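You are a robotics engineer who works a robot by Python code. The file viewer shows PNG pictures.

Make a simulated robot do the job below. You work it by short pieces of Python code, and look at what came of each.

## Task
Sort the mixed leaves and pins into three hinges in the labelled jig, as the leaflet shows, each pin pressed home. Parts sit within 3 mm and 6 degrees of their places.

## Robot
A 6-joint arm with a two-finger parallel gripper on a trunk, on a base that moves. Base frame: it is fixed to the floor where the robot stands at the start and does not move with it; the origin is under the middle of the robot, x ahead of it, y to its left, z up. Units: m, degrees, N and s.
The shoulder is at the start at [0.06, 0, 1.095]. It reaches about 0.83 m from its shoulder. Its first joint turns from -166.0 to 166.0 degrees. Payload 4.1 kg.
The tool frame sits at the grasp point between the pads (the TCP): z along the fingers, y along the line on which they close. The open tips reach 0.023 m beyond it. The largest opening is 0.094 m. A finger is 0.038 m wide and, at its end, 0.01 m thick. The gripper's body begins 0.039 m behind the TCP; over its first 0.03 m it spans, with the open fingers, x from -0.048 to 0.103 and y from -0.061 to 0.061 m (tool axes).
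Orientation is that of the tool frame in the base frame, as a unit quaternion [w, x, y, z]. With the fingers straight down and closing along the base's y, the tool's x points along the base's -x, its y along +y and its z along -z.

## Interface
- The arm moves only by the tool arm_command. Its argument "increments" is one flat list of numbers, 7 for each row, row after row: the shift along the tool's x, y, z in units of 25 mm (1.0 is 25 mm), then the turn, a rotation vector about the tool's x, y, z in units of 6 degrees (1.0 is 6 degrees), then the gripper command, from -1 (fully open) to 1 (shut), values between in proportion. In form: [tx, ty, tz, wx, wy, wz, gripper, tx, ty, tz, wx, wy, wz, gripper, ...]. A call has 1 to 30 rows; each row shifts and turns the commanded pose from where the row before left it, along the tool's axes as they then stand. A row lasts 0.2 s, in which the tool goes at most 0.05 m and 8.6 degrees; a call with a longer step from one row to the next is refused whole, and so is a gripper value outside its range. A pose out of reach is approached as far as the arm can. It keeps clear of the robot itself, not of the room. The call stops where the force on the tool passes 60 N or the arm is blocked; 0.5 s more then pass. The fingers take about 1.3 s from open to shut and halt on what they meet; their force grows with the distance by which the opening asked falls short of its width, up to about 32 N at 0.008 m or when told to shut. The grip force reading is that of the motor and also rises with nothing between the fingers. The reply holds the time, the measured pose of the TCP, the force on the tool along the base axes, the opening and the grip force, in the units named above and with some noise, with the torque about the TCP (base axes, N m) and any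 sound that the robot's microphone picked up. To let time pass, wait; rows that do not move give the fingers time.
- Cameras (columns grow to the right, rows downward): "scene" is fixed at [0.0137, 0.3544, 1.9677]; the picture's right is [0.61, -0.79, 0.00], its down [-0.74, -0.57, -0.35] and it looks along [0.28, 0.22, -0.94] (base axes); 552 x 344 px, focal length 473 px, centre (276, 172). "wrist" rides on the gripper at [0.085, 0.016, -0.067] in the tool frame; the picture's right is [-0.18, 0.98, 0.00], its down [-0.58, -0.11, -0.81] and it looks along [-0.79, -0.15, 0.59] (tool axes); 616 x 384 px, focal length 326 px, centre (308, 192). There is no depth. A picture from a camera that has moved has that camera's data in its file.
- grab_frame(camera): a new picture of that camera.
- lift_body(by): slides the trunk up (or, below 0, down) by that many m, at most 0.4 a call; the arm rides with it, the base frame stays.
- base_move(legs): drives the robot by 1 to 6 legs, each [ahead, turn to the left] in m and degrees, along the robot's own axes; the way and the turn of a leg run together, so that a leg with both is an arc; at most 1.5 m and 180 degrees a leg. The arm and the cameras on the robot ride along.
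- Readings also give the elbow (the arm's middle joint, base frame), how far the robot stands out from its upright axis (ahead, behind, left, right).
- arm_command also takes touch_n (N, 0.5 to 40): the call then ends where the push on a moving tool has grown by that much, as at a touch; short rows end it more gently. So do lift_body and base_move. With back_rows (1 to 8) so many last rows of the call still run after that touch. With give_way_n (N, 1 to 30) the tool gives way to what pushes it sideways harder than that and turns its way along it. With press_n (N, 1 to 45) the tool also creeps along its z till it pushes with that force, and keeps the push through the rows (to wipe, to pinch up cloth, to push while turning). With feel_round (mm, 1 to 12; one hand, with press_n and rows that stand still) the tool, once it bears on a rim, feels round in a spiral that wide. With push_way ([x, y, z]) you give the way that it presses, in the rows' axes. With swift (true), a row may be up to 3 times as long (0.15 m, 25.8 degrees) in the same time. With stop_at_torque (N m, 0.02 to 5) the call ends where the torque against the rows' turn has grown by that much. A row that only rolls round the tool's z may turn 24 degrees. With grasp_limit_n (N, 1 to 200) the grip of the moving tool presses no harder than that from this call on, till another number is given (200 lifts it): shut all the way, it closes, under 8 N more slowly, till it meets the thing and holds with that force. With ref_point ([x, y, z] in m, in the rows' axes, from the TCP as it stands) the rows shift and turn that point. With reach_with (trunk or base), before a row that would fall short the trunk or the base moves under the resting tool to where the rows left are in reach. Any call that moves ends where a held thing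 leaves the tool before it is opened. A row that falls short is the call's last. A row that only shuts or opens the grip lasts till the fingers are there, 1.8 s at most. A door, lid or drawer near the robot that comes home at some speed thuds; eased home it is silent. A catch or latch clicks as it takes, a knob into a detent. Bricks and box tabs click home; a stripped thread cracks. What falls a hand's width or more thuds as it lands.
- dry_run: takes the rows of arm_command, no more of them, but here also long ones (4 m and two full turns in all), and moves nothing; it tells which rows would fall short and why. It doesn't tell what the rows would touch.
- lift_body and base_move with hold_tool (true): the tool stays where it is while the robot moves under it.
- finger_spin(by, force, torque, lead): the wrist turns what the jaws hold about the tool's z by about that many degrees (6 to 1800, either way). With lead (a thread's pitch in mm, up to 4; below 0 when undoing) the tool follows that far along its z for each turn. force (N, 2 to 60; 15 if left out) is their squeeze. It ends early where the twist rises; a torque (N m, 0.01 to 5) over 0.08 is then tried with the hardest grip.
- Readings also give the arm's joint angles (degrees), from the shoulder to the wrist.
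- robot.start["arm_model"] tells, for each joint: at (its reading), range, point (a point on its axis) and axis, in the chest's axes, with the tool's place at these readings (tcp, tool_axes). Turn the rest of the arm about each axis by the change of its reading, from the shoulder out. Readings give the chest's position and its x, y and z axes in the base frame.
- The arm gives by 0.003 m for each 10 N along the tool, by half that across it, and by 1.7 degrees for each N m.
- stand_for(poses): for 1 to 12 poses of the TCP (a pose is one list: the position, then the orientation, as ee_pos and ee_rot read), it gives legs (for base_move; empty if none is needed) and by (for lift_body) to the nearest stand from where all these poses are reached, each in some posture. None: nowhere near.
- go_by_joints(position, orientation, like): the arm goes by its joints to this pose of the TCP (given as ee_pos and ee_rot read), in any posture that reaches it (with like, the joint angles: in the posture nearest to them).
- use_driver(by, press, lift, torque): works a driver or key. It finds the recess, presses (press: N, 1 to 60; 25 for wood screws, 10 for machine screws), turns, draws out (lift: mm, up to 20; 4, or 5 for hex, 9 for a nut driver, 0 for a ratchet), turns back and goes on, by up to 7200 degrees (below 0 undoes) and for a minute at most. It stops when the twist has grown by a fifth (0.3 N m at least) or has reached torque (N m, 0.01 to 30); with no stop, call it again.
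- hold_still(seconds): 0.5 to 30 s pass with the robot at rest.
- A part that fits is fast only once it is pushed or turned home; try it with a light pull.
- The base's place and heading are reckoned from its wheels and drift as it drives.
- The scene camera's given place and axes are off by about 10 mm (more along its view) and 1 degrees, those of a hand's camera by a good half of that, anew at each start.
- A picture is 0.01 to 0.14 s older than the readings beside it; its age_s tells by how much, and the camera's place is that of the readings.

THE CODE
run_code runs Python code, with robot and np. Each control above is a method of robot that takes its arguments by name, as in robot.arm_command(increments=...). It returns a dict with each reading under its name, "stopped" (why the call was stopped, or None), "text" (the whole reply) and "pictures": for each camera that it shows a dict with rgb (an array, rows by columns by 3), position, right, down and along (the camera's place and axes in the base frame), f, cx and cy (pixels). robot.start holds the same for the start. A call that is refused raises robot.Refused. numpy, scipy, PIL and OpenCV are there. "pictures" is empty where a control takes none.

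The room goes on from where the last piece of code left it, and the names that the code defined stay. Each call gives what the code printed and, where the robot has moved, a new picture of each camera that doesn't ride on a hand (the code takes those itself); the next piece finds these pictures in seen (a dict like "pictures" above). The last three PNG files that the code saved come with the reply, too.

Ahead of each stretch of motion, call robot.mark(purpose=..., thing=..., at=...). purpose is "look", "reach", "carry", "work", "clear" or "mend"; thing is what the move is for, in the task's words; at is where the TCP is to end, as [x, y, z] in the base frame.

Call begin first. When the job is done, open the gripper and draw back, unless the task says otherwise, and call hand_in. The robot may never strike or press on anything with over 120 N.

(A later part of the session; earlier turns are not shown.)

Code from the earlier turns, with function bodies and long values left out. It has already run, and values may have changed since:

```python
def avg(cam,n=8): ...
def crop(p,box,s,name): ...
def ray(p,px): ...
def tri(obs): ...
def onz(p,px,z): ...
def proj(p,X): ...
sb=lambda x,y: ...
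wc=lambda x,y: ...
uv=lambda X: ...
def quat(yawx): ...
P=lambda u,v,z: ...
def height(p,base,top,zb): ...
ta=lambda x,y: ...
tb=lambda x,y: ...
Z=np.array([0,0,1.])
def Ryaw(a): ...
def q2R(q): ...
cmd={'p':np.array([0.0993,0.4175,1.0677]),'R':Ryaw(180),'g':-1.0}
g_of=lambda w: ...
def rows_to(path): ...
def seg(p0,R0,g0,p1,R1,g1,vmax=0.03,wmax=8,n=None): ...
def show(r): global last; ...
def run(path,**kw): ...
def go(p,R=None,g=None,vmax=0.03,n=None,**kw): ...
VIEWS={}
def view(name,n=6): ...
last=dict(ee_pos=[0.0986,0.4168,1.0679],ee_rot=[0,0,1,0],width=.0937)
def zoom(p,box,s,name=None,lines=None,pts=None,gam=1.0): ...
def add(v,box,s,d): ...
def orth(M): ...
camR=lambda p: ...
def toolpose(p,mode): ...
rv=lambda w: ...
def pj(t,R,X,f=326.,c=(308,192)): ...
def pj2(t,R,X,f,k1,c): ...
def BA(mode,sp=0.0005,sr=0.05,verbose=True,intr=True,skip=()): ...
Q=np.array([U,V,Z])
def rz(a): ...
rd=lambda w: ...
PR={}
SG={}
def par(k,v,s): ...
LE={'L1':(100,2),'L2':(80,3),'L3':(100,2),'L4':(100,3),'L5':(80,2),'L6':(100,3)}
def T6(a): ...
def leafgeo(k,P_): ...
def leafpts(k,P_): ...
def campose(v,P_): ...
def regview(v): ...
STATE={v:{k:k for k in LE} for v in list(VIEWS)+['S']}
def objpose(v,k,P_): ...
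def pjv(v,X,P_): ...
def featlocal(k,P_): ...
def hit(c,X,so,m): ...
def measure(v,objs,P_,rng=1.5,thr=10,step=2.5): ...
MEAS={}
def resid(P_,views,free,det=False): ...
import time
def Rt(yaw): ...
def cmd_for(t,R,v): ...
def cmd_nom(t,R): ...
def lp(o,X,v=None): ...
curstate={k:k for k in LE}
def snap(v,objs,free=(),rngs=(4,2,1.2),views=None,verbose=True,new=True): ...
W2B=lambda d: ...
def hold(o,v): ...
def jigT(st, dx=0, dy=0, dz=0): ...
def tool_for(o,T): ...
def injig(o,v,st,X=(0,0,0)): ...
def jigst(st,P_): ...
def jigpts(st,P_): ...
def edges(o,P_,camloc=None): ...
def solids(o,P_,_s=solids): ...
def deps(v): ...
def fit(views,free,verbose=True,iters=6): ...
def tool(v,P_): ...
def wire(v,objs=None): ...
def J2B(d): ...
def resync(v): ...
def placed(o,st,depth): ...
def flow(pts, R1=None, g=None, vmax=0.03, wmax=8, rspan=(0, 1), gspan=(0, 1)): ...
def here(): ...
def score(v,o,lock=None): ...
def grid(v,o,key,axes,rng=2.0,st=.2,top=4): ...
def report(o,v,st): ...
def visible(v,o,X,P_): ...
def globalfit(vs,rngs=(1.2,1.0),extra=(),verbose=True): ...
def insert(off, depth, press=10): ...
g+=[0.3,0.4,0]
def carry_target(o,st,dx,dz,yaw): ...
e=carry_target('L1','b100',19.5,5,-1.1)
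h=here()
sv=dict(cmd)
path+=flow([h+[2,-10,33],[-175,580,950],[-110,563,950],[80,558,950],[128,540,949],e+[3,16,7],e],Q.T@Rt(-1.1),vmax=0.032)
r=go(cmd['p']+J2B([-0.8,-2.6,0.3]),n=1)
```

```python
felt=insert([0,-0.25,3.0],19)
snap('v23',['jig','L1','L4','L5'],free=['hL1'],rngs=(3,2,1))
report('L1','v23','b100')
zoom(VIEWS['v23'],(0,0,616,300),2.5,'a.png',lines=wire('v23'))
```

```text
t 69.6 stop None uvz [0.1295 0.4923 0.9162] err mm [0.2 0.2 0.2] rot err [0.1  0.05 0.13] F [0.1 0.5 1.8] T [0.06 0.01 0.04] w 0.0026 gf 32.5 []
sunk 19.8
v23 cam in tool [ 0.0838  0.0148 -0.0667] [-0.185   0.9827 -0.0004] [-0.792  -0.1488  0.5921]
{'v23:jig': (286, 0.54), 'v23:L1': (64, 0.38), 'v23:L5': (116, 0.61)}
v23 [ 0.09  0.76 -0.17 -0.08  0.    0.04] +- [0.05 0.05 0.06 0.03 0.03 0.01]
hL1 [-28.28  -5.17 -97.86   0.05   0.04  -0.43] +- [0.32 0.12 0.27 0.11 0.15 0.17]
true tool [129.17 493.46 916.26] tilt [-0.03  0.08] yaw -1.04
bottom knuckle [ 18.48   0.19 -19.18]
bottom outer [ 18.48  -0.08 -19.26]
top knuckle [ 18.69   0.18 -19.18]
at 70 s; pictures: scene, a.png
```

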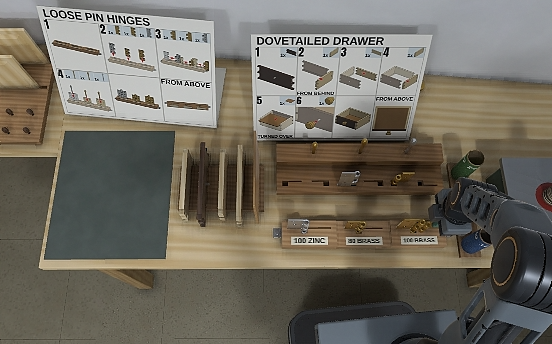

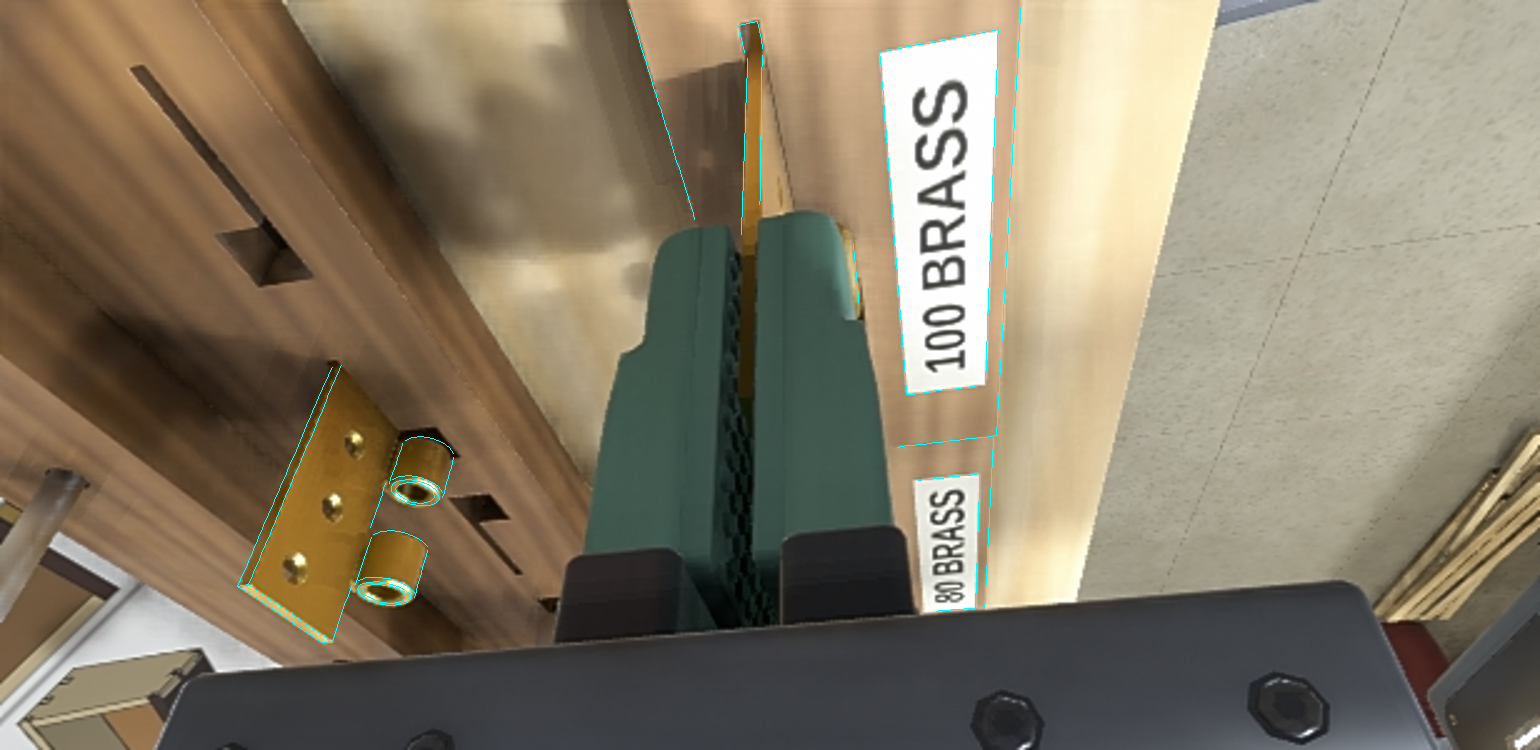

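```python
PR['hL1'][:]=[-28.0,-5.94,-97.8,-0.12,0.08,0]
SG['hL1']=(PR['hL1'].copy(),np.array([.3,.03,.1,.03,.08,.05]))
robot.mark(purpose='work',thing='slide the two-knuckle 100 brass leaf into mesh',at=list(cmd['p']+J2B([-18.7,0,0])))
p0=cmd['p']+Z*0.0006
r=run(seg(p0,cmd['R'],1.,p0+J2B([-18.8,0,0]),cmd['R'],1.,vmax=0.003),touch_n=6)
snap('v24',['jig','L5'],rngs=(3,2,1))
report('L1','v24','b100')
zoom(VIEWS['v24'],(0,0,616,300),2.5,'a.png',lines=wire('v24'))
zoom(VIEWS['v24'],(260,0,380,130),8,'b.png',lines=wire('v24'))
```

```text
t 71.4 stop None uvz [0.1109 0.4936 0.9162] err mm [ 0.4  1.  -2.1] rot err [ 0.05 -0.1   0.13] F [0.3 0.  0.5] T [ 0.03 -0.06 -0.02] w 0.0026 gf 32.4 []
v24 cam in tool [ 0.0857  0.0161 -0.0665] [-0.1853  0.9826 -0.0003] [-0.7912 -0.149   0.5931]
{'v24:jig': (297, 0.46), 'v24:L5': (132, 0.82)}
v24 [ 0.33  0.84 -0.18 -0.13  0.03  0.05] +- [0.06 0.05 0.06 0.03 0.03 0.01]
true tool [111.4  494.06 916.33] tilt [-0.15 -0.12] yaw -1.05
bottom knuckle [  1.32  -0.51 -19.12]
bottom outer [  1.32  -0.48 -19.09]
top knuckle [  1.24  -0.04 -19.13]
at 71 s; pictures: scene, a.png, b.png
```

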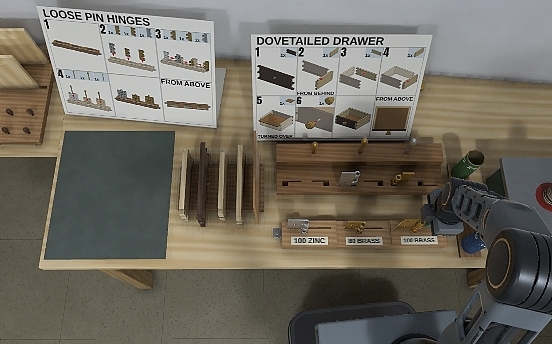

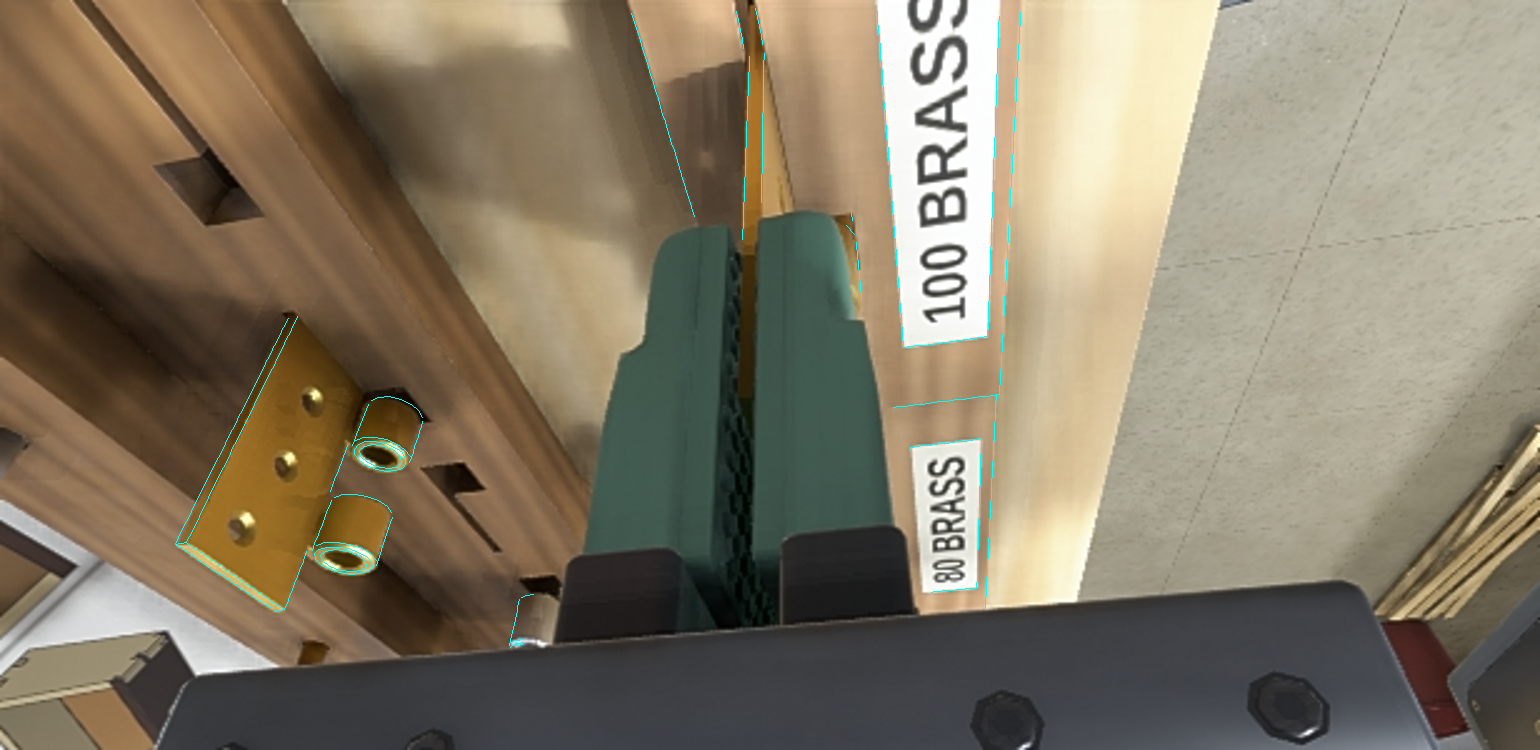

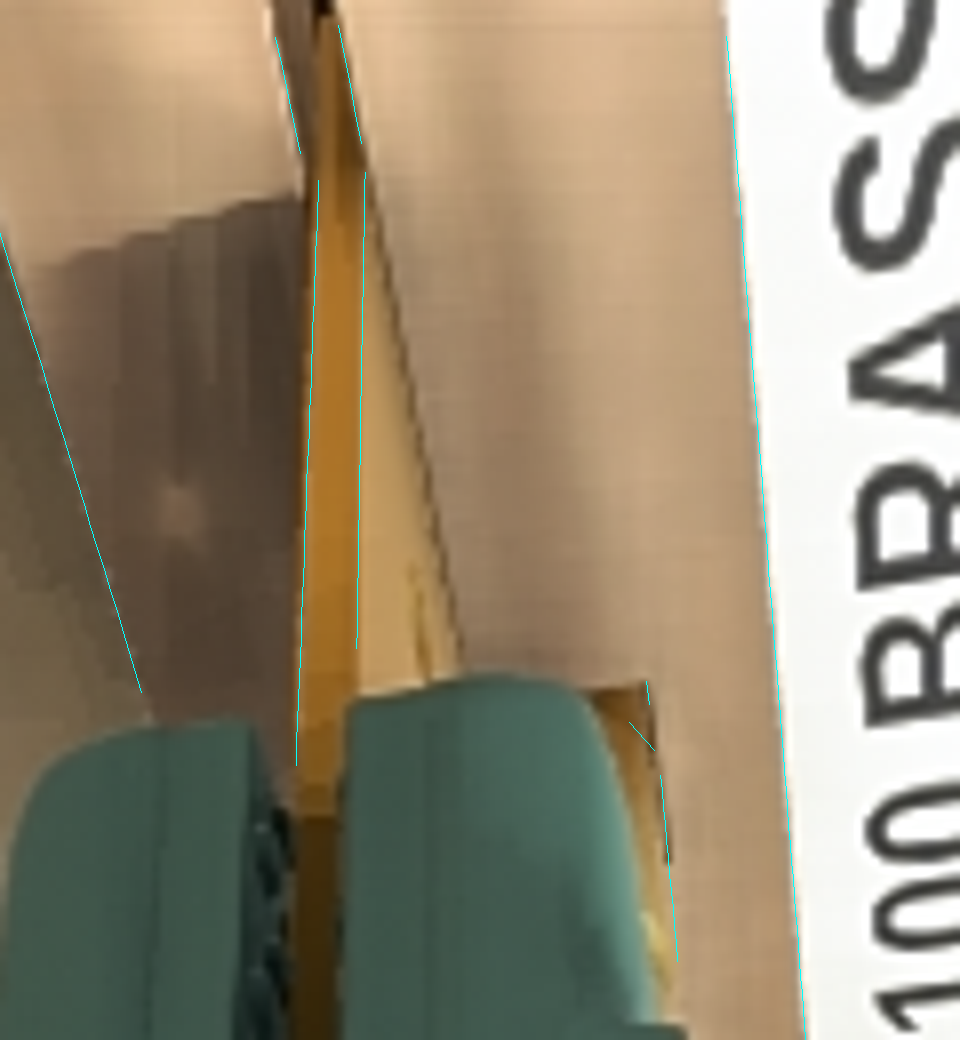

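```python
for v in('v21','v22'):add(v,(260,0),8,dict(L1_bot_out=(345,12)))
SG['hL1']=(np.array([-28.06,-5.92,-97.84,0,0.09,0]),np.array([.25,.25,.2,.2,.1,.3]))
STATE['v23']['L1']='hL1'
GV=['v1','v2','v3','v4','v5','v7','v11','v12','v13','v14','v15','v16','v17','v18','v19','v20','v21','v22','v24']
t0=time.time();globalfit(GV,(2,1.2,1.0));print(time.time()-t0)
report('L1','v24','b100');report('L4','v15','b100');report('L6','v19','z');report('L2','v11','b80')
zoom(VIEWS['v24'],(40,100,260,270),7,'a.png',lines=wire('v24'))
zoom(VIEWS['v22'],(270,0,350,170),7,'b.png',lines=wire('v22'),gam=.6)
```

```text
mount [-1.66  0.04  1.12 -0.08 -0.28  0.07]
jig [-52.89 497.21 833.39   0.12  -0.02  -1.18]
jl [ 11.99  45.05 -21.68 -41.91 -55.52  19.12 -45.59]
js [-0.02 -0.01  0.01  0.05  0.16  0.23  0.42  0.  ]
L1 [-231.51  620.38  818.29    1.78    0.05   -1.15]
L2 [-125.39  617.87  818.41   -0.09   -0.08   -0.93]
L3 [-55.41 616.35 818.13  -1.81  -0.03 178.78]
L4 [ 14.56 615.06 818.32  -0.02  -0.06  -0.94]
L5 [ 48.26 614.61 818.13   1.86   0.1   -1.38]
L6 [118.6  612.99 818.52   0.05   0.07 178.96]
hL2 [ 29.27  -5.84 -77.2   -0.02  -0.15   0.  ]
L2j [-53.24 491.54 818.34   0.01  -0.1   -1.  ]
hL4 [ 29.92  -5.9  -96.28  -0.06  -0.38  -0.  ]
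L4j [ 82.19 488.94 818.62  -0.08  -0.    -1.1 ]
hL6 [ 30.89  -5.78 -95.95   0.02  -0.47   0.42]
L6j [-188.11  494.4   818.56   -0.04   -0.     -1.64]
hL1 [-28.06  -5.9  -97.73  -0.04   0.06   0.07]
{'v21': [-0.03, 0.14, -0.79, -0.0, -0.04, -0.02], 'v22': [0.15, 0.34, -1.05, -0.05, 0.0, -0.01], 'v24': [0.12, 0.35, -0.26, -0.05, 0.01, 0.05]}
37.193159341812134
bottom knuckle [  1.28  -0.45 -18.95]
bottom outer [  1.28  -0.31 -18.89]
top knuckle [  1.13  -0.25 -18.95]
bottom knuckle [ -0.74   0.5  -18.86]
bottom outer [ -0.74   0.47 -19.09]
top knuckle [ -1.28   0.26 -18.87]
bottom knuckle [ -0.46  -0.03 -18.11]
bottom outer [ -0.46  -0.36 -18.53]
top knuckle [ -1.5    1.88 -18.13]
bottom knuckle [ -0.04   0.25 -14.57]
bottom outer [ -0.04   0.29 -14.9 ]
top knuckle [ -0.78  -0.33 -14.58]
at 71 s; pictures: a.png, b.png
```

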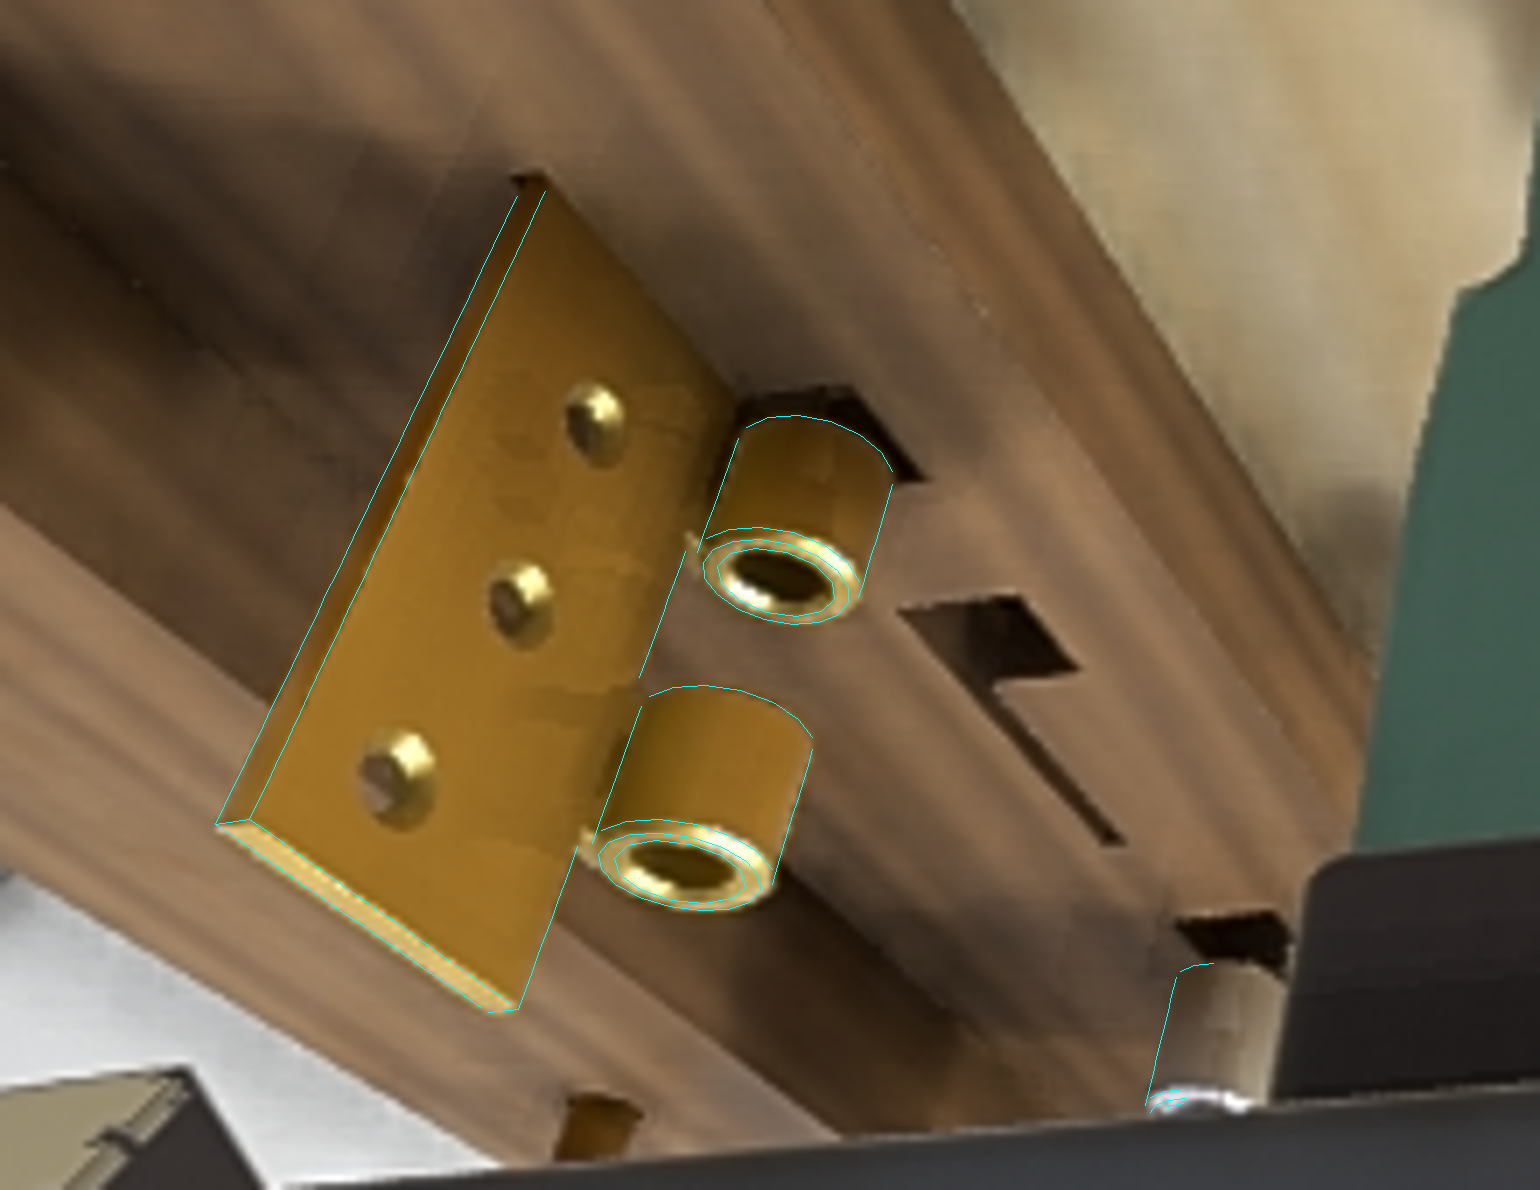

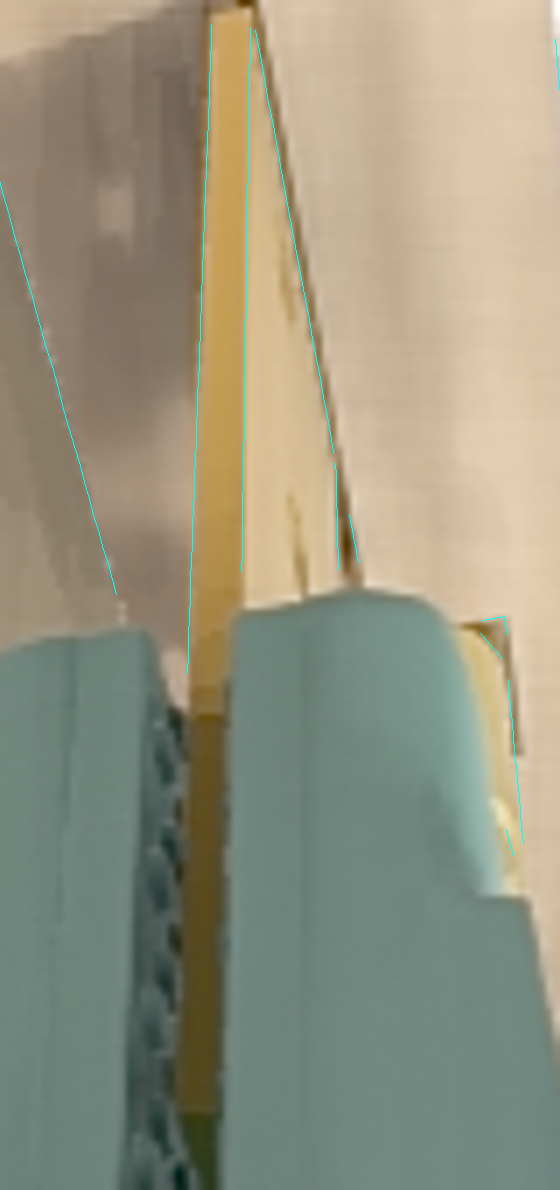

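```python
r=go(cmd['p']+J2B([-1.7,0,0]),n=2,touch_n=6)
snap('v25',['jig','L5'],rngs=(3,2,1),verbose=False);report('L1','v25','b100')
def placed2(o,v):
    t,R=objpose(v,o,PR);par(o+'j',list(t[:2])+[PR['jig'][2]-15,0.8,0,PR['jig'][5]],[.6,.5,.2,1.2,.15,.7]);curstate[o]=o+'j'
placed2('L1','v25')
robot.mark(purpose='clear',thing='two-knuckle 100 brass leaf',at=list(cmd['p']+Z*0.035))
r=run([(cmd['p'],cmd['R'],g_of(0.036))])
snap('v26',['jig','L5'],rngs=(3,2,1),verbose=False)
zoom(VIEWS['v26'],(270,0,390,250),5,'a.png')
zoom(VIEWS['v26'],(270,0,390,250),5,'b.png',lines=wire('v26'))
```

```text
t 72.2 stop None uvz [0.1092 0.4945 0.9163] err mm [ 0.4  1.9 -2. ] rot err [-0.   -0.    0.13] F [-0.3  1.1 -2.8] T [ 0.02 -0.03  0.  ] w 0.0026 gf 31.9 []
v25 cam in tool [ 0.0848  0.0167 -0.0679] [-0.1858  0.9826 -0.0005] [-0.792  -0.1494  0.5921]
true tool [108.97 493.68 916.73] tilt [-0.1  -0.02] yaw -1.05
bottom knuckle [ -1.14  -0.45 -18.41]
bottom outer [ -1.14  -0.3  -18.44]
top knuckle [ -1.07  -0.2  -18.41]
t 73.2 stop None uvz [0.1092 0.4945 0.9163] err mm [ 0.4  1.9 -2. ] rot err [-0.   -0.    0.13] F [-0.2 -0.2 -0.4] T [-0.01 -0.03 -0.05] w 0.0364 gf 0.1 []
v26 cam in tool [ 0.0848  0.0167 -0.0678] [-0.1855  0.9827 -0.0003] [-0.792  -0.1492  0.592 ]
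true tool [108.71 493.73 916.72] tilt [-0.11 -0.02] yaw -1.11
at 73 s; pictures: scene, a.png, b.png
```

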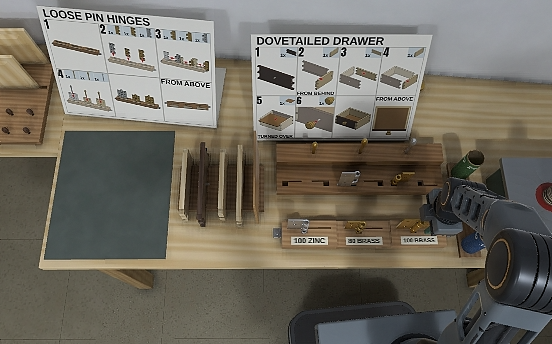

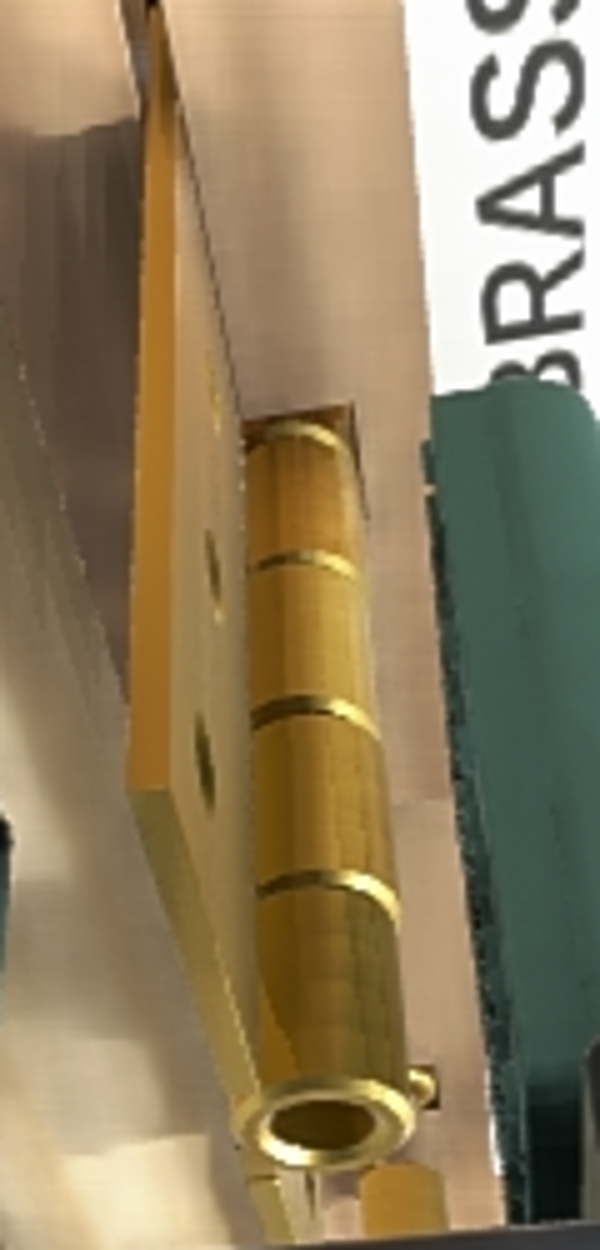

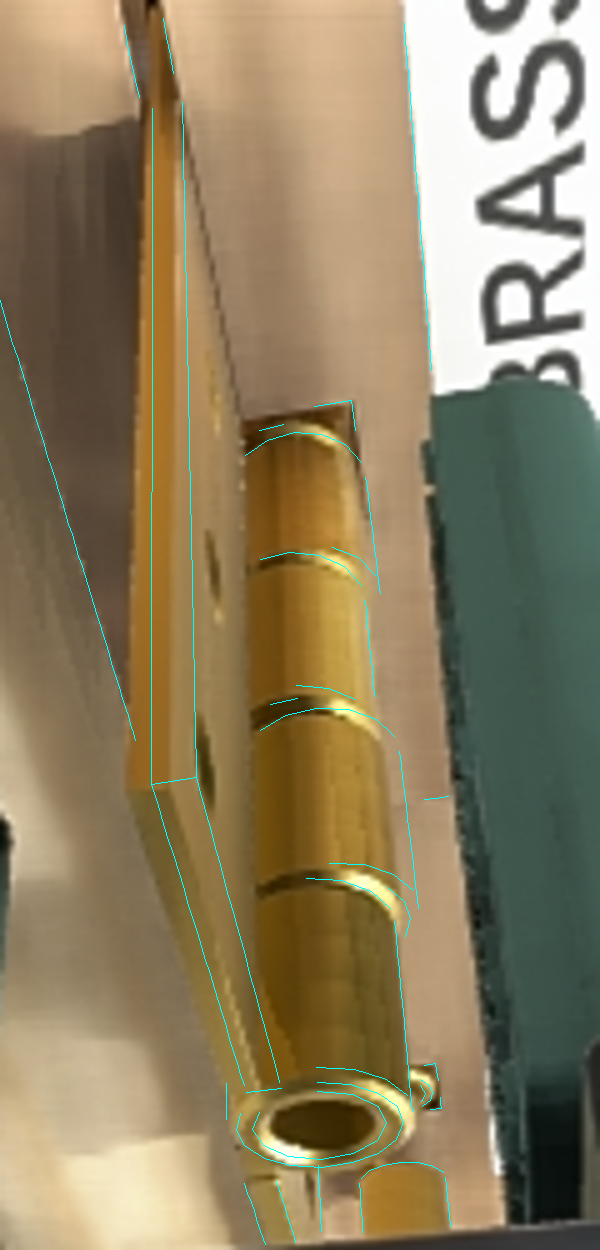

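```python
def hingerep(a,b,st,v):
    H=LE[a][0];t,R=jigT(st)
    for o in(a,b):print(o,[(R.T@(lp(o,(0,0,z),v)-t))[:2].round(2).tolist() for z in(0,H/2,H)],'z',(R.T@(lp(o,(0,0,0),v)-t))[2].round(2))
add('v26',(270,0),5,dict(L1_top_out=(149,789),L4_k3=(325,1126)))
PR['L1j'][3]=0;SG['L1j'][0][3]=0;MEAS['v26']={k:m for k,m in MEAS['v26'].items() if k in('jig','L5')}
fit(['v26'],['L1j','L4j'],False)
snap('v26',['jig','L5','L1','L4'],free=['L1j','L4j'],rngs=(1.5,1,1),new=False)
hingerep('L4','L1','b100','v26')
zoom(VIEWS['v26'],(270,0,390,250),5,'b.png',lines=wire('v26'))
```

```text
{'v26:pt': (4, 1.3), 'v26:jig': (163, 0.61), 'v26:L5': (142, 0.38), 'v26:L1': (155, 0.32), 'v26:L4': (60, 0.51)}
v26 [-0.35  0.07 -0.35 -0.07 -0.03 -0.01] +- [0.1  0.06 0.06 0.03 0.04 0.03]
L1j [ 80.51 488.57 818.33   0.06  -0.08  -1.28] +- [0.22 0.08 0.18 0.05 0.09 0.1 ]
L4j [ 82.7  488.67 818.86  -0.22  -0.67  -1.16] +- [0.22 0.16 0.21 0.11 0.18 0.24]
true tool [108.69 493.73 916.71] tilt [-0.12 -0.  ] yaw -1.12
L4 [[0.72, 0.14], [0.13, 0.32], [-0.46, 0.51]] z -18.55
L1 [[-1.47, -0.01], [-1.53, -0.06], [-1.6, -0.11]] z -19.08
at 73 s; pictures: b.png
```

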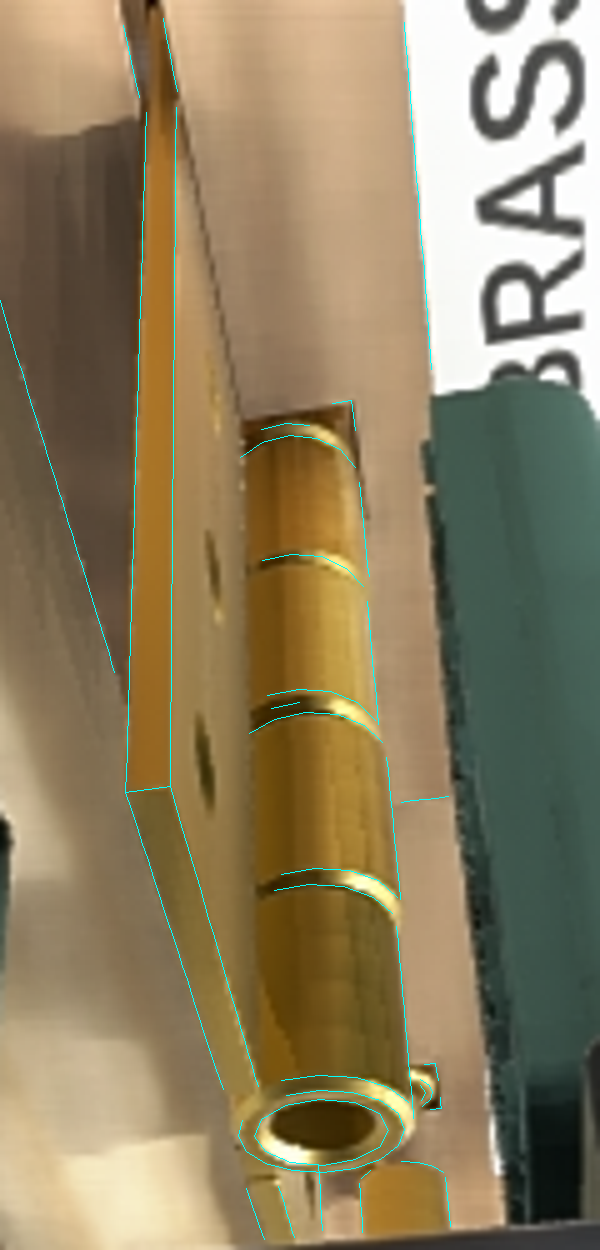

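```python
g=lp('L5',[28.0,5.9,7]);g[2]=897;g+=[0.3,0.2,0];h=here();print(g,h)
robot.mark(purpose='reach',thing='two-knuckle 80 brass leaf',at=list(W2B(g)))
path=flow([h+[0,0,26],h+[-4,22,36],g+[2,-25,48],g+[0,0,36],g+[0,0,15],g],Q.T@Rt(-1.15),g_of(0.026),rspan=(.15,.7),gspan=(.2,.7),vmax=0.02)
print(np.array([Q@p[0]*1000 for p in path]).round(0).tolist())
r=run(path)
snap('v27',['jig','L3'],rngs=(3,2,1))
snap('v27',['jig','L3','L5'],rngs=(2,1.2,1),new=False)
print(lp('L5',[28.0,5.9,7]))
zoom(VIEWS['v27'],(0,0,616,300),2.5,'a.png',lines=wire('v27'))
```

```text
[ 76.70372798 619.80531089 897.        ] [108.80907234 492.55236356 918.25786304]
[[109.0, 493.0, 930.0], [109.0, 494.0, 947.0], [105.0, 514.0, 954.0], [99.0, 532.0, 954.0], [92.0, 552.0, 952.0], [85.0, 571.0, 949.0], [80.0, 589.0, 946.0], [77.0, 611.0, 940.0], [77.0, 620.0, 928.0], [77.0, 620.0, 907.0], [77.0, 620.0, 897.0]]
t 75.8 stop None uvz [0.0762 0.6198 0.8954] err mm [-0.5  0.  -1.6] rot err [-0.16 -0.2   0.13] F [ 0.4  1.2 -0.1] T [ 0.01  0.02 -0.03] w 0.0262 gf 0.0 []
v27 cam in tool [ 0.0854  0.016  -0.0665] [-0.1867  0.9824  0.0012] [-0.7922 -0.1511  0.5912]
{'v27:jig': (286, 0.14), 'v27:L3': (3, 0.32)}
v27 [ 0.46  0.04 -0.47 -0.01  0.03  0.13] +- [0.18 0.1  0.22 0.04 0.04 0.03]
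true tool [ 76.96 619.98 895.16] tilt [-0.13 -0.1 ] yaw -1.1
{'v27:jig': (287, 0.19), 'v27:L3': (3, 0.29), 'v27:L5': (136, 0.37)}
v27 [ 0.25 -0.21 -0.88 -0.04  0.09  0.1 ] +- [0.1  0.03 0.07 0.03 0.03 0.02]
true tool [ 76.75 619.73 894.74] tilt [-0.16 -0.04] yaw -1.13
[ 76.40372798 619.60531089 825.24171306]
at 76 s; pictures: scene, a.png
```

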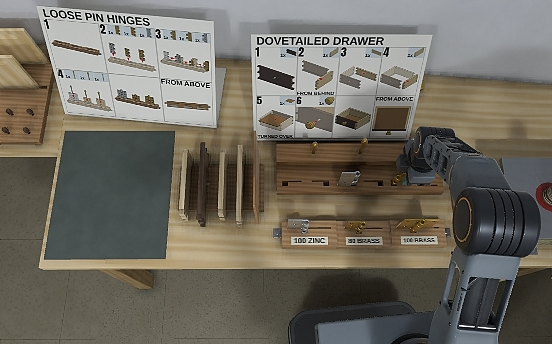

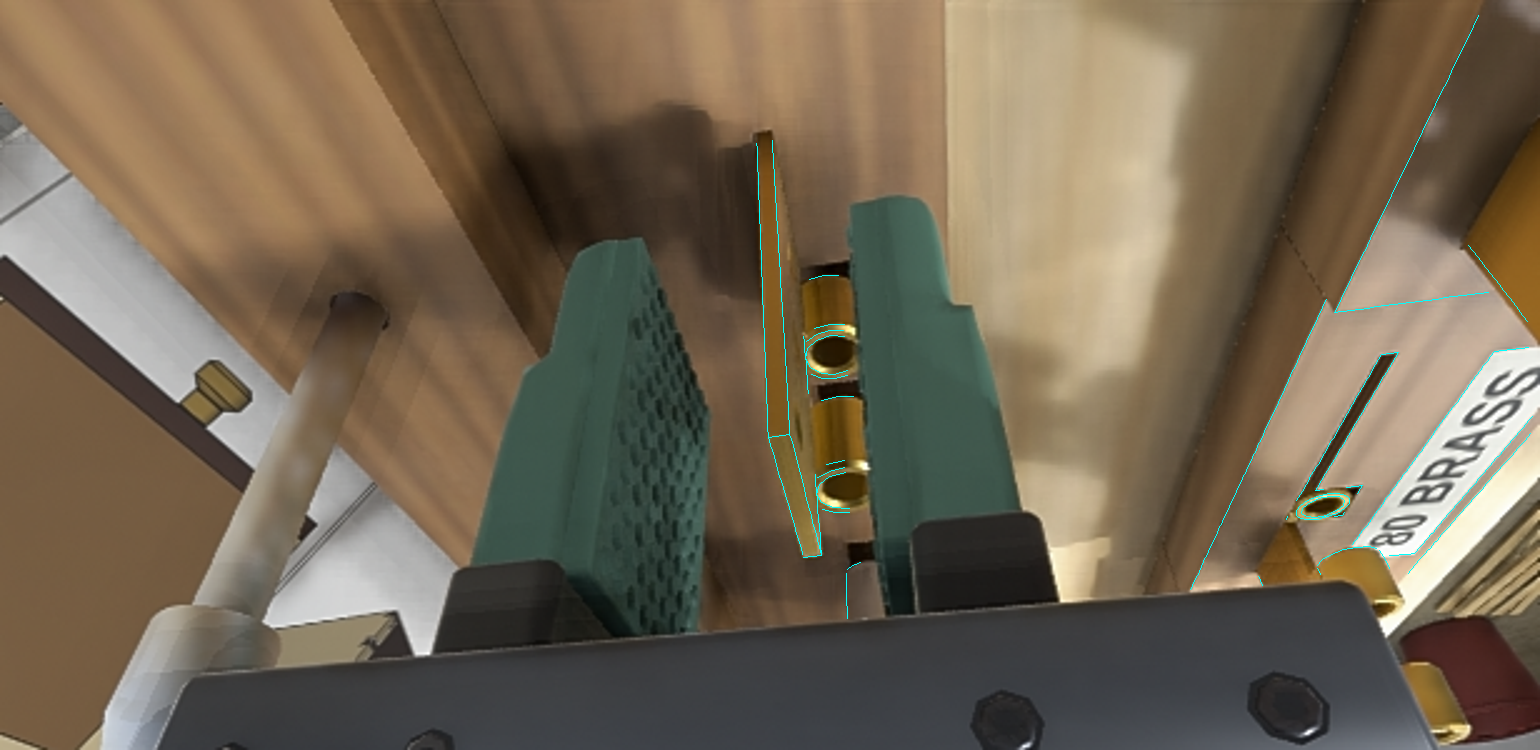

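```python
r=run([(cmd['p'],cmd['R'],1.0)])
hold('L5','v27');SG['hL5'][1][:]=[.25,.25,.2,.2,.1,.3]
e=carry_target('L5','b80',19.5,6,-1.15)+[0,-0.8,0.8];print(e)
robot.mark(purpose='carry',thing='two-knuckle 80 brass leaf',at=list(W2B(e-[0,0,21])))
h=here();path=[(cmd['p']+Z*dz,cmd['R'],1.) for dz in(0.008,0.022)]
sv=dict(cmd);cmd['p']=path[-1][0]
path+=flow([h+[-4,-10,32],[20,555,928],e+[3,20,7],e+[0,2,2],e],Q.T@Rt(-1.15),vmax=0.026)+[(W2B(e),Q.T@Rt(-1.15),1.)];cmd.update(sv)
print(np.array([Q@p[0]*1000 for p in path]).round(0).tolist())
r=run(path)
snap('v28',['jig','L3'],rngs=(3,2,1))
snap('v28',['jig','L5','L3'],free=['hL5'],rngs=(2,1.2,1),new=False)
report('L5','v28','b80')
zoom(VIEWS['v28'],(0,0,616,300),2.5,'a.png',lines=wire('v28'))
zoom(VIEWS['v28'],(260,0,380,130),8,'b.png',lines=wire('v28'))
```

```text
t 76.8 stop None uvz [0.0764 0.6198 0.8951] err mm [-0.3 -0.  -1.9] rot err [-0.16 -0.2   0.13] F [ 0.6 -0.4  0.2] T [ 0.02  0.01 -0.02] w 0.0027 gf 32.1 []
in hand from rack [-28.45  -5.47 -76.61] [2.01 0.18] -0.25
[ -4.65275457 496.02638958 916.49333668]
[[77.0, 620.0, 905.0], [77.0, 620.0, 919.0], [74.0, 612.0, 928.0], [61.0, 597.0, 929.0], [45.0, 581.0, 929.0], [28.0, 564.0, 928.0], [14.0, 546.0, 928.0], [3.0, 527.0, 925.0], [-4.0, 506.0, 921.0], [-5.0, 496.0, 916.0], [-5.0, 496.0, 916.0]]
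t 79.2 stop None uvz [-0.0049  0.4982  0.9144] err mm [-0.3  2.2 -2.1] rot err [0.1  0.05 0.13] F [-0.1 -0.8 -0.8] T [ 0.   -0.01  0.01] w 0.0026 gf 32.0 []
v28 cam in tool [ 0.0851  0.0166 -0.0677] [-0.1863  0.9826 -0.0017] [-0.7942 -0.1495  0.589 ]
{'v28:jig': (311, 0.43), 'v28:L3': (119, 0.28)}
v28 [ 0.41 -0.19 -0.55 -0.01 -0.05  0.08] +- [0.05 0.05 0.07 0.03 0.04 0.02]
true tool [ -4.46 497.19 914.73] tilt [0.   0.25] yaw -1.13
{'v28:jig': (311, 0.44), 'v28:L5': (61, 0.43), 'v28:L3': (119, 0.28)}
v28 [ 0.41 -0.2  -0.54 -0.01 -0.06  0.08] +- [0.05 0.05 0.07 0.03 0.04 0.02]
hL5 [-28.31  -5.99 -76.68  -0.11   0.19   0.1 ] +- [0.21 0.1  0.19 0.13 0.1  0.2 ]
true tool [ -4.46 497.18 914.74] tilt [0.01 0.25] yaw -1.13
bottom knuckle [19.79  0.83  4.79]
bottom outer [19.79  0.93  4.52]
top knuckle [20.4   0.98  4.79]
at 79 s; pictures: scene, a.png, b.png
```

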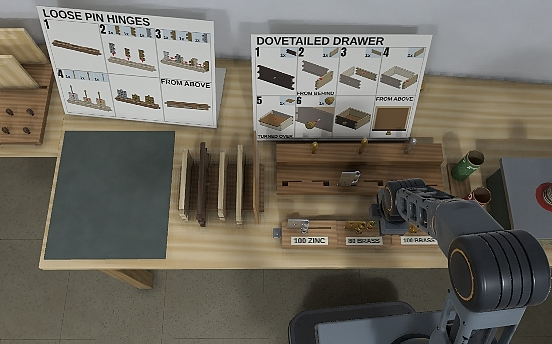

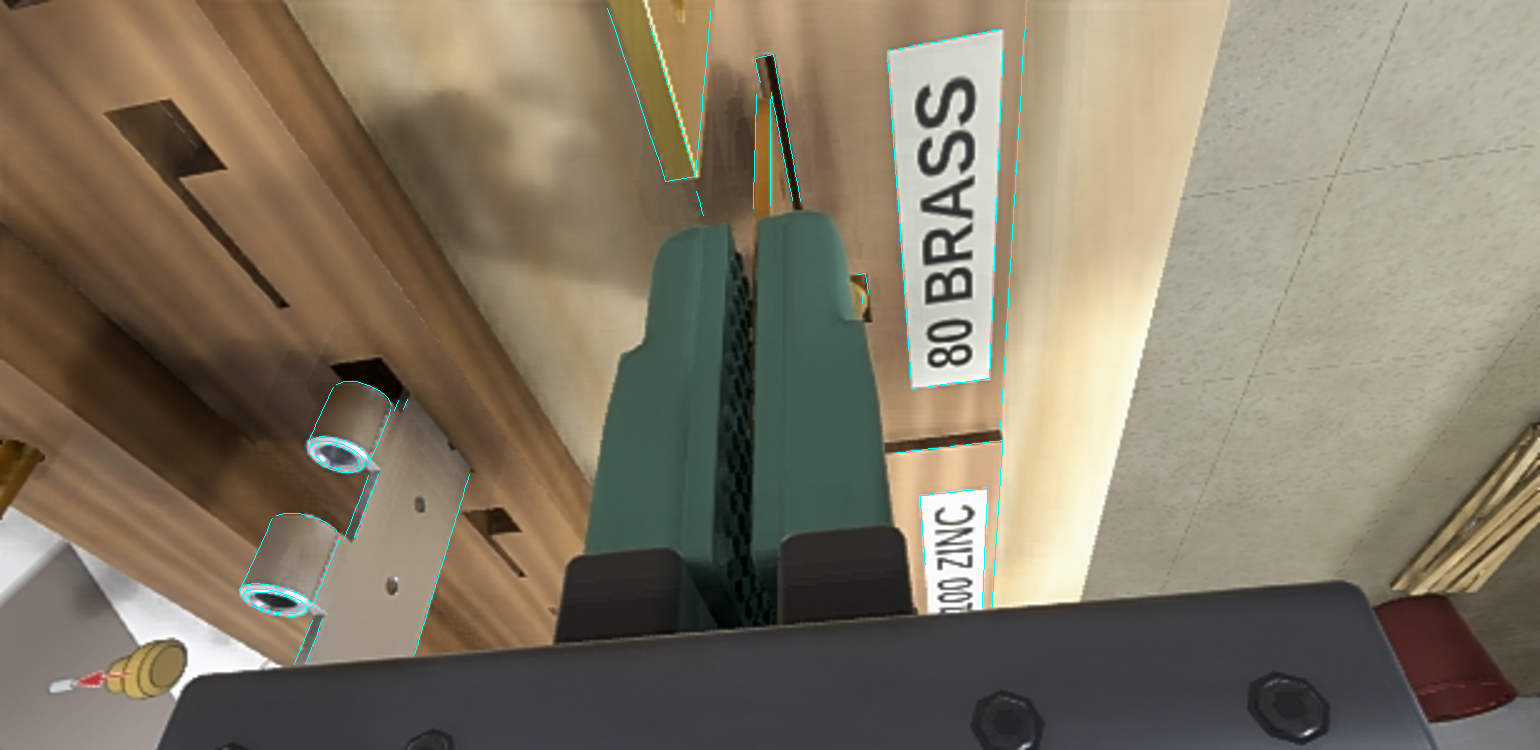

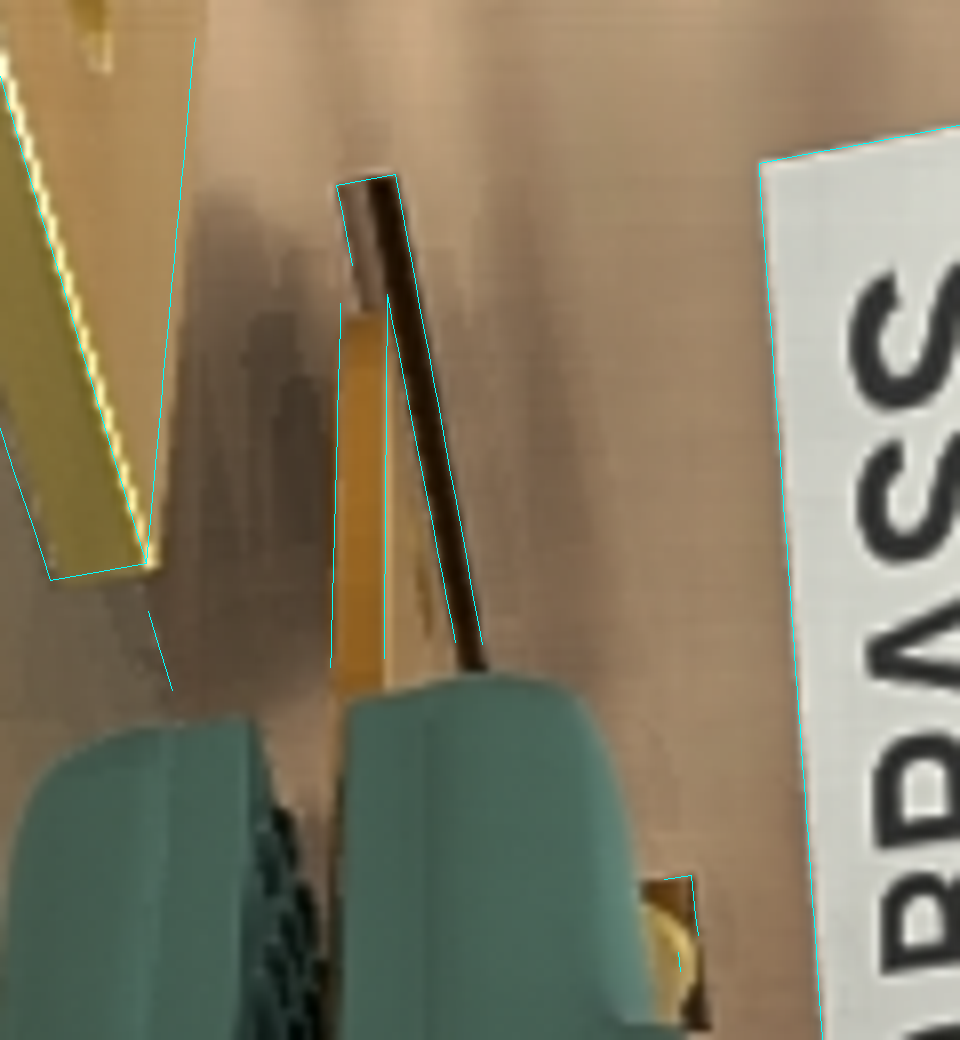

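```python
felt=insert([0,0.8,4.7],15)
snap('v29',['jig','L3'],rngs=(3,2,1))
report('L5','v29','b80')
zoom(VIEWS['v29'],(260,0,380,130),8,'b.png',lines=wire('v29'))
zoom(VIEWS['v29'],(285,15,330,100),12,'a.png')
```

```text
t 81.7 stop stopped in row 9: the force on the tool changed by as much as was asked; the commanded pose now lies on the row's line, as far along as the tool got uvz [-0.0041  0.4945  0.8938] err mm [ 0.5 -0.7 -0.5] rot err [0.1  0.05 0.18] F [0.8 0.8 1.1] T [ 0.03 -0.01  0.01] w 0.0026 gf 31.9 []
sunk 15.9
v29 cam in tool [ 0.0848  0.0154 -0.0685] [-0.1866  0.9825 -0.0012] [-0.7937 -0.1501  0.5896]
{'v29:jig': (263, 0.47), 'v29:L3': (80, 0.38)}
v29 [ 0.29  0.73 -0.12 -0.   -0.05  0.06] +- [0.04 0.05 0.08 0.03 0.04 0.02]
true tool [ -4.16 495.75 894.81] tilt [0.04 0.21] yaw -1.12
bottom knuckle [ 20.16  -0.55 -15.15]
bottom outer [ 20.16  -0.45 -15.41]
top knuckle [ 20.73  -0.45 -15.15]
at 82 s; pictures: scene, b.png, a.png
```

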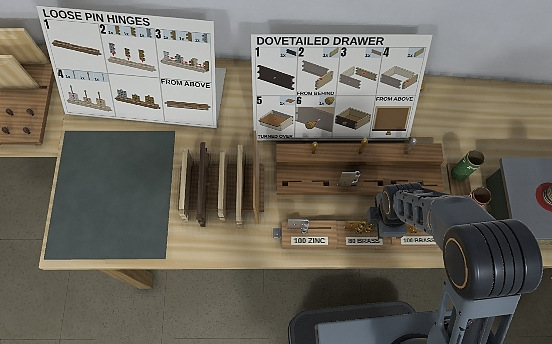

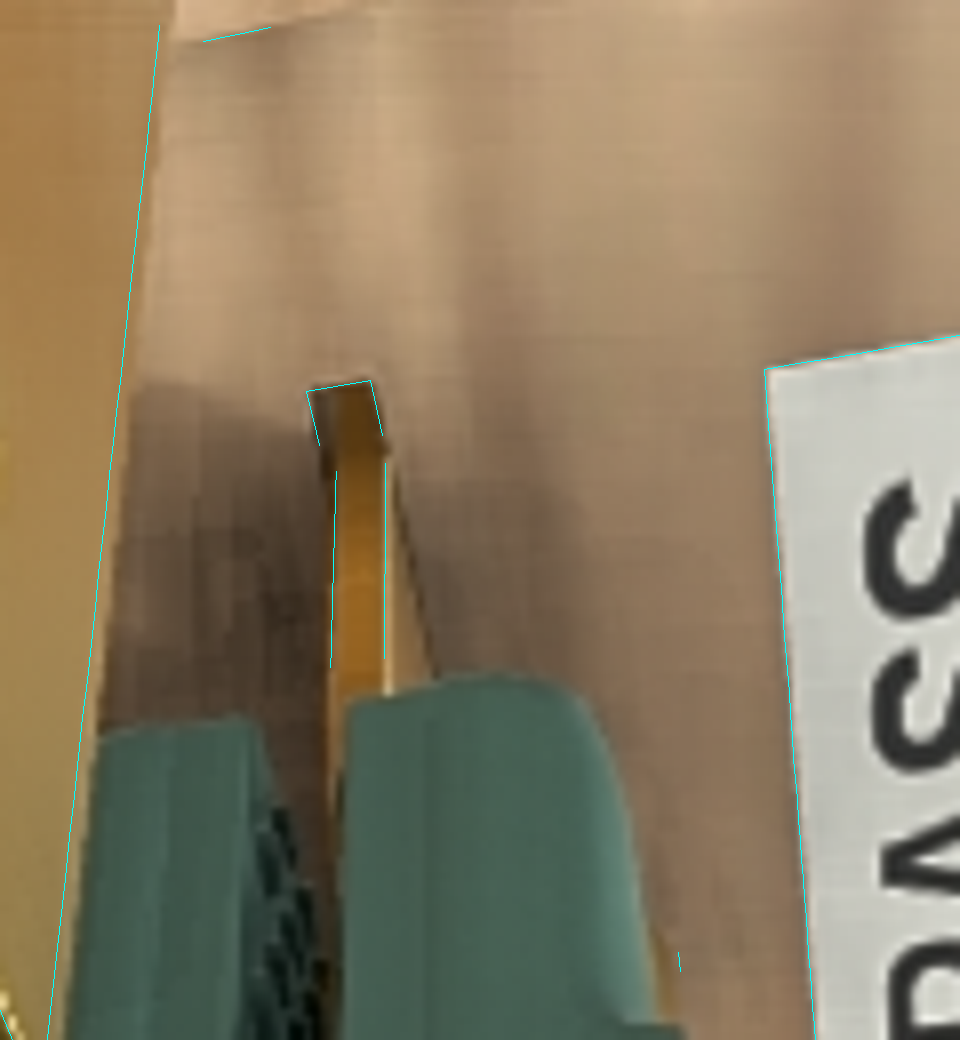

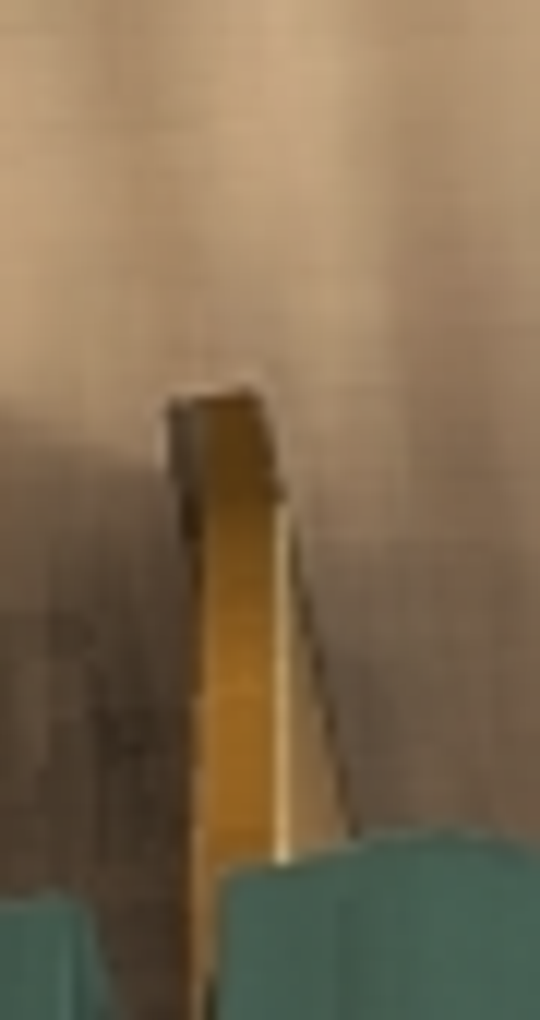

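```python
cmd['p']=cmd['p']  # as left by the touch
robot.mark(purpose='work',thing='slide the two-knuckle 80 brass leaf into mesh',at=list(cmd['p']+J2B([-20,0,0])))
p0=cmd['p']
r=run(seg(p0,cmd['R'],1.,p0+J2B([-20.2,0.3,0]),cmd['R'],1.,vmax=0.003),touch_n=6)
snap('v30',['jig','L3'],rngs=(3,2,1))
report('L5','v30','b80')
zoom(VIEWS['v30'],(260,0,380,130),8,'b.png',lines=wire('v30'))
```

```text
t 83.5 stop None uvz [-0.0245  0.4956  0.8949] err mm [ 0.4 -0.3 -1. ] rot err [ 0.26 -0.    0.18] F [ 0.8  2.5 -0.6] T [ 0.16 -0.1  -0.07] w 0.0026 gf 32.1 []
v30 cam in tool [ 0.0847  0.0146 -0.0666] [-0.1866  0.9825 -0.0007] [-0.7927 -0.1501  0.5909]
{'v30:jig': (330, 0.42), 'v30:L3': (111, 0.26)}
v30 [ 0.39 -0.2   0.59 -0.1  -0.04  0.05] +- [0.06 0.03 0.05 0.03 0.03 0.01]
true tool [-24.33 496.09 895.56] tilt [0.1  0.07] yaw -1.12
bottom knuckle [  0.17  -0.53 -14.48]
bottom outer [  0.17  -0.44 -14.65]
top knuckle [  0.55  -0.53 -14.48]
at 83 s; pictures: scene, b.png
```

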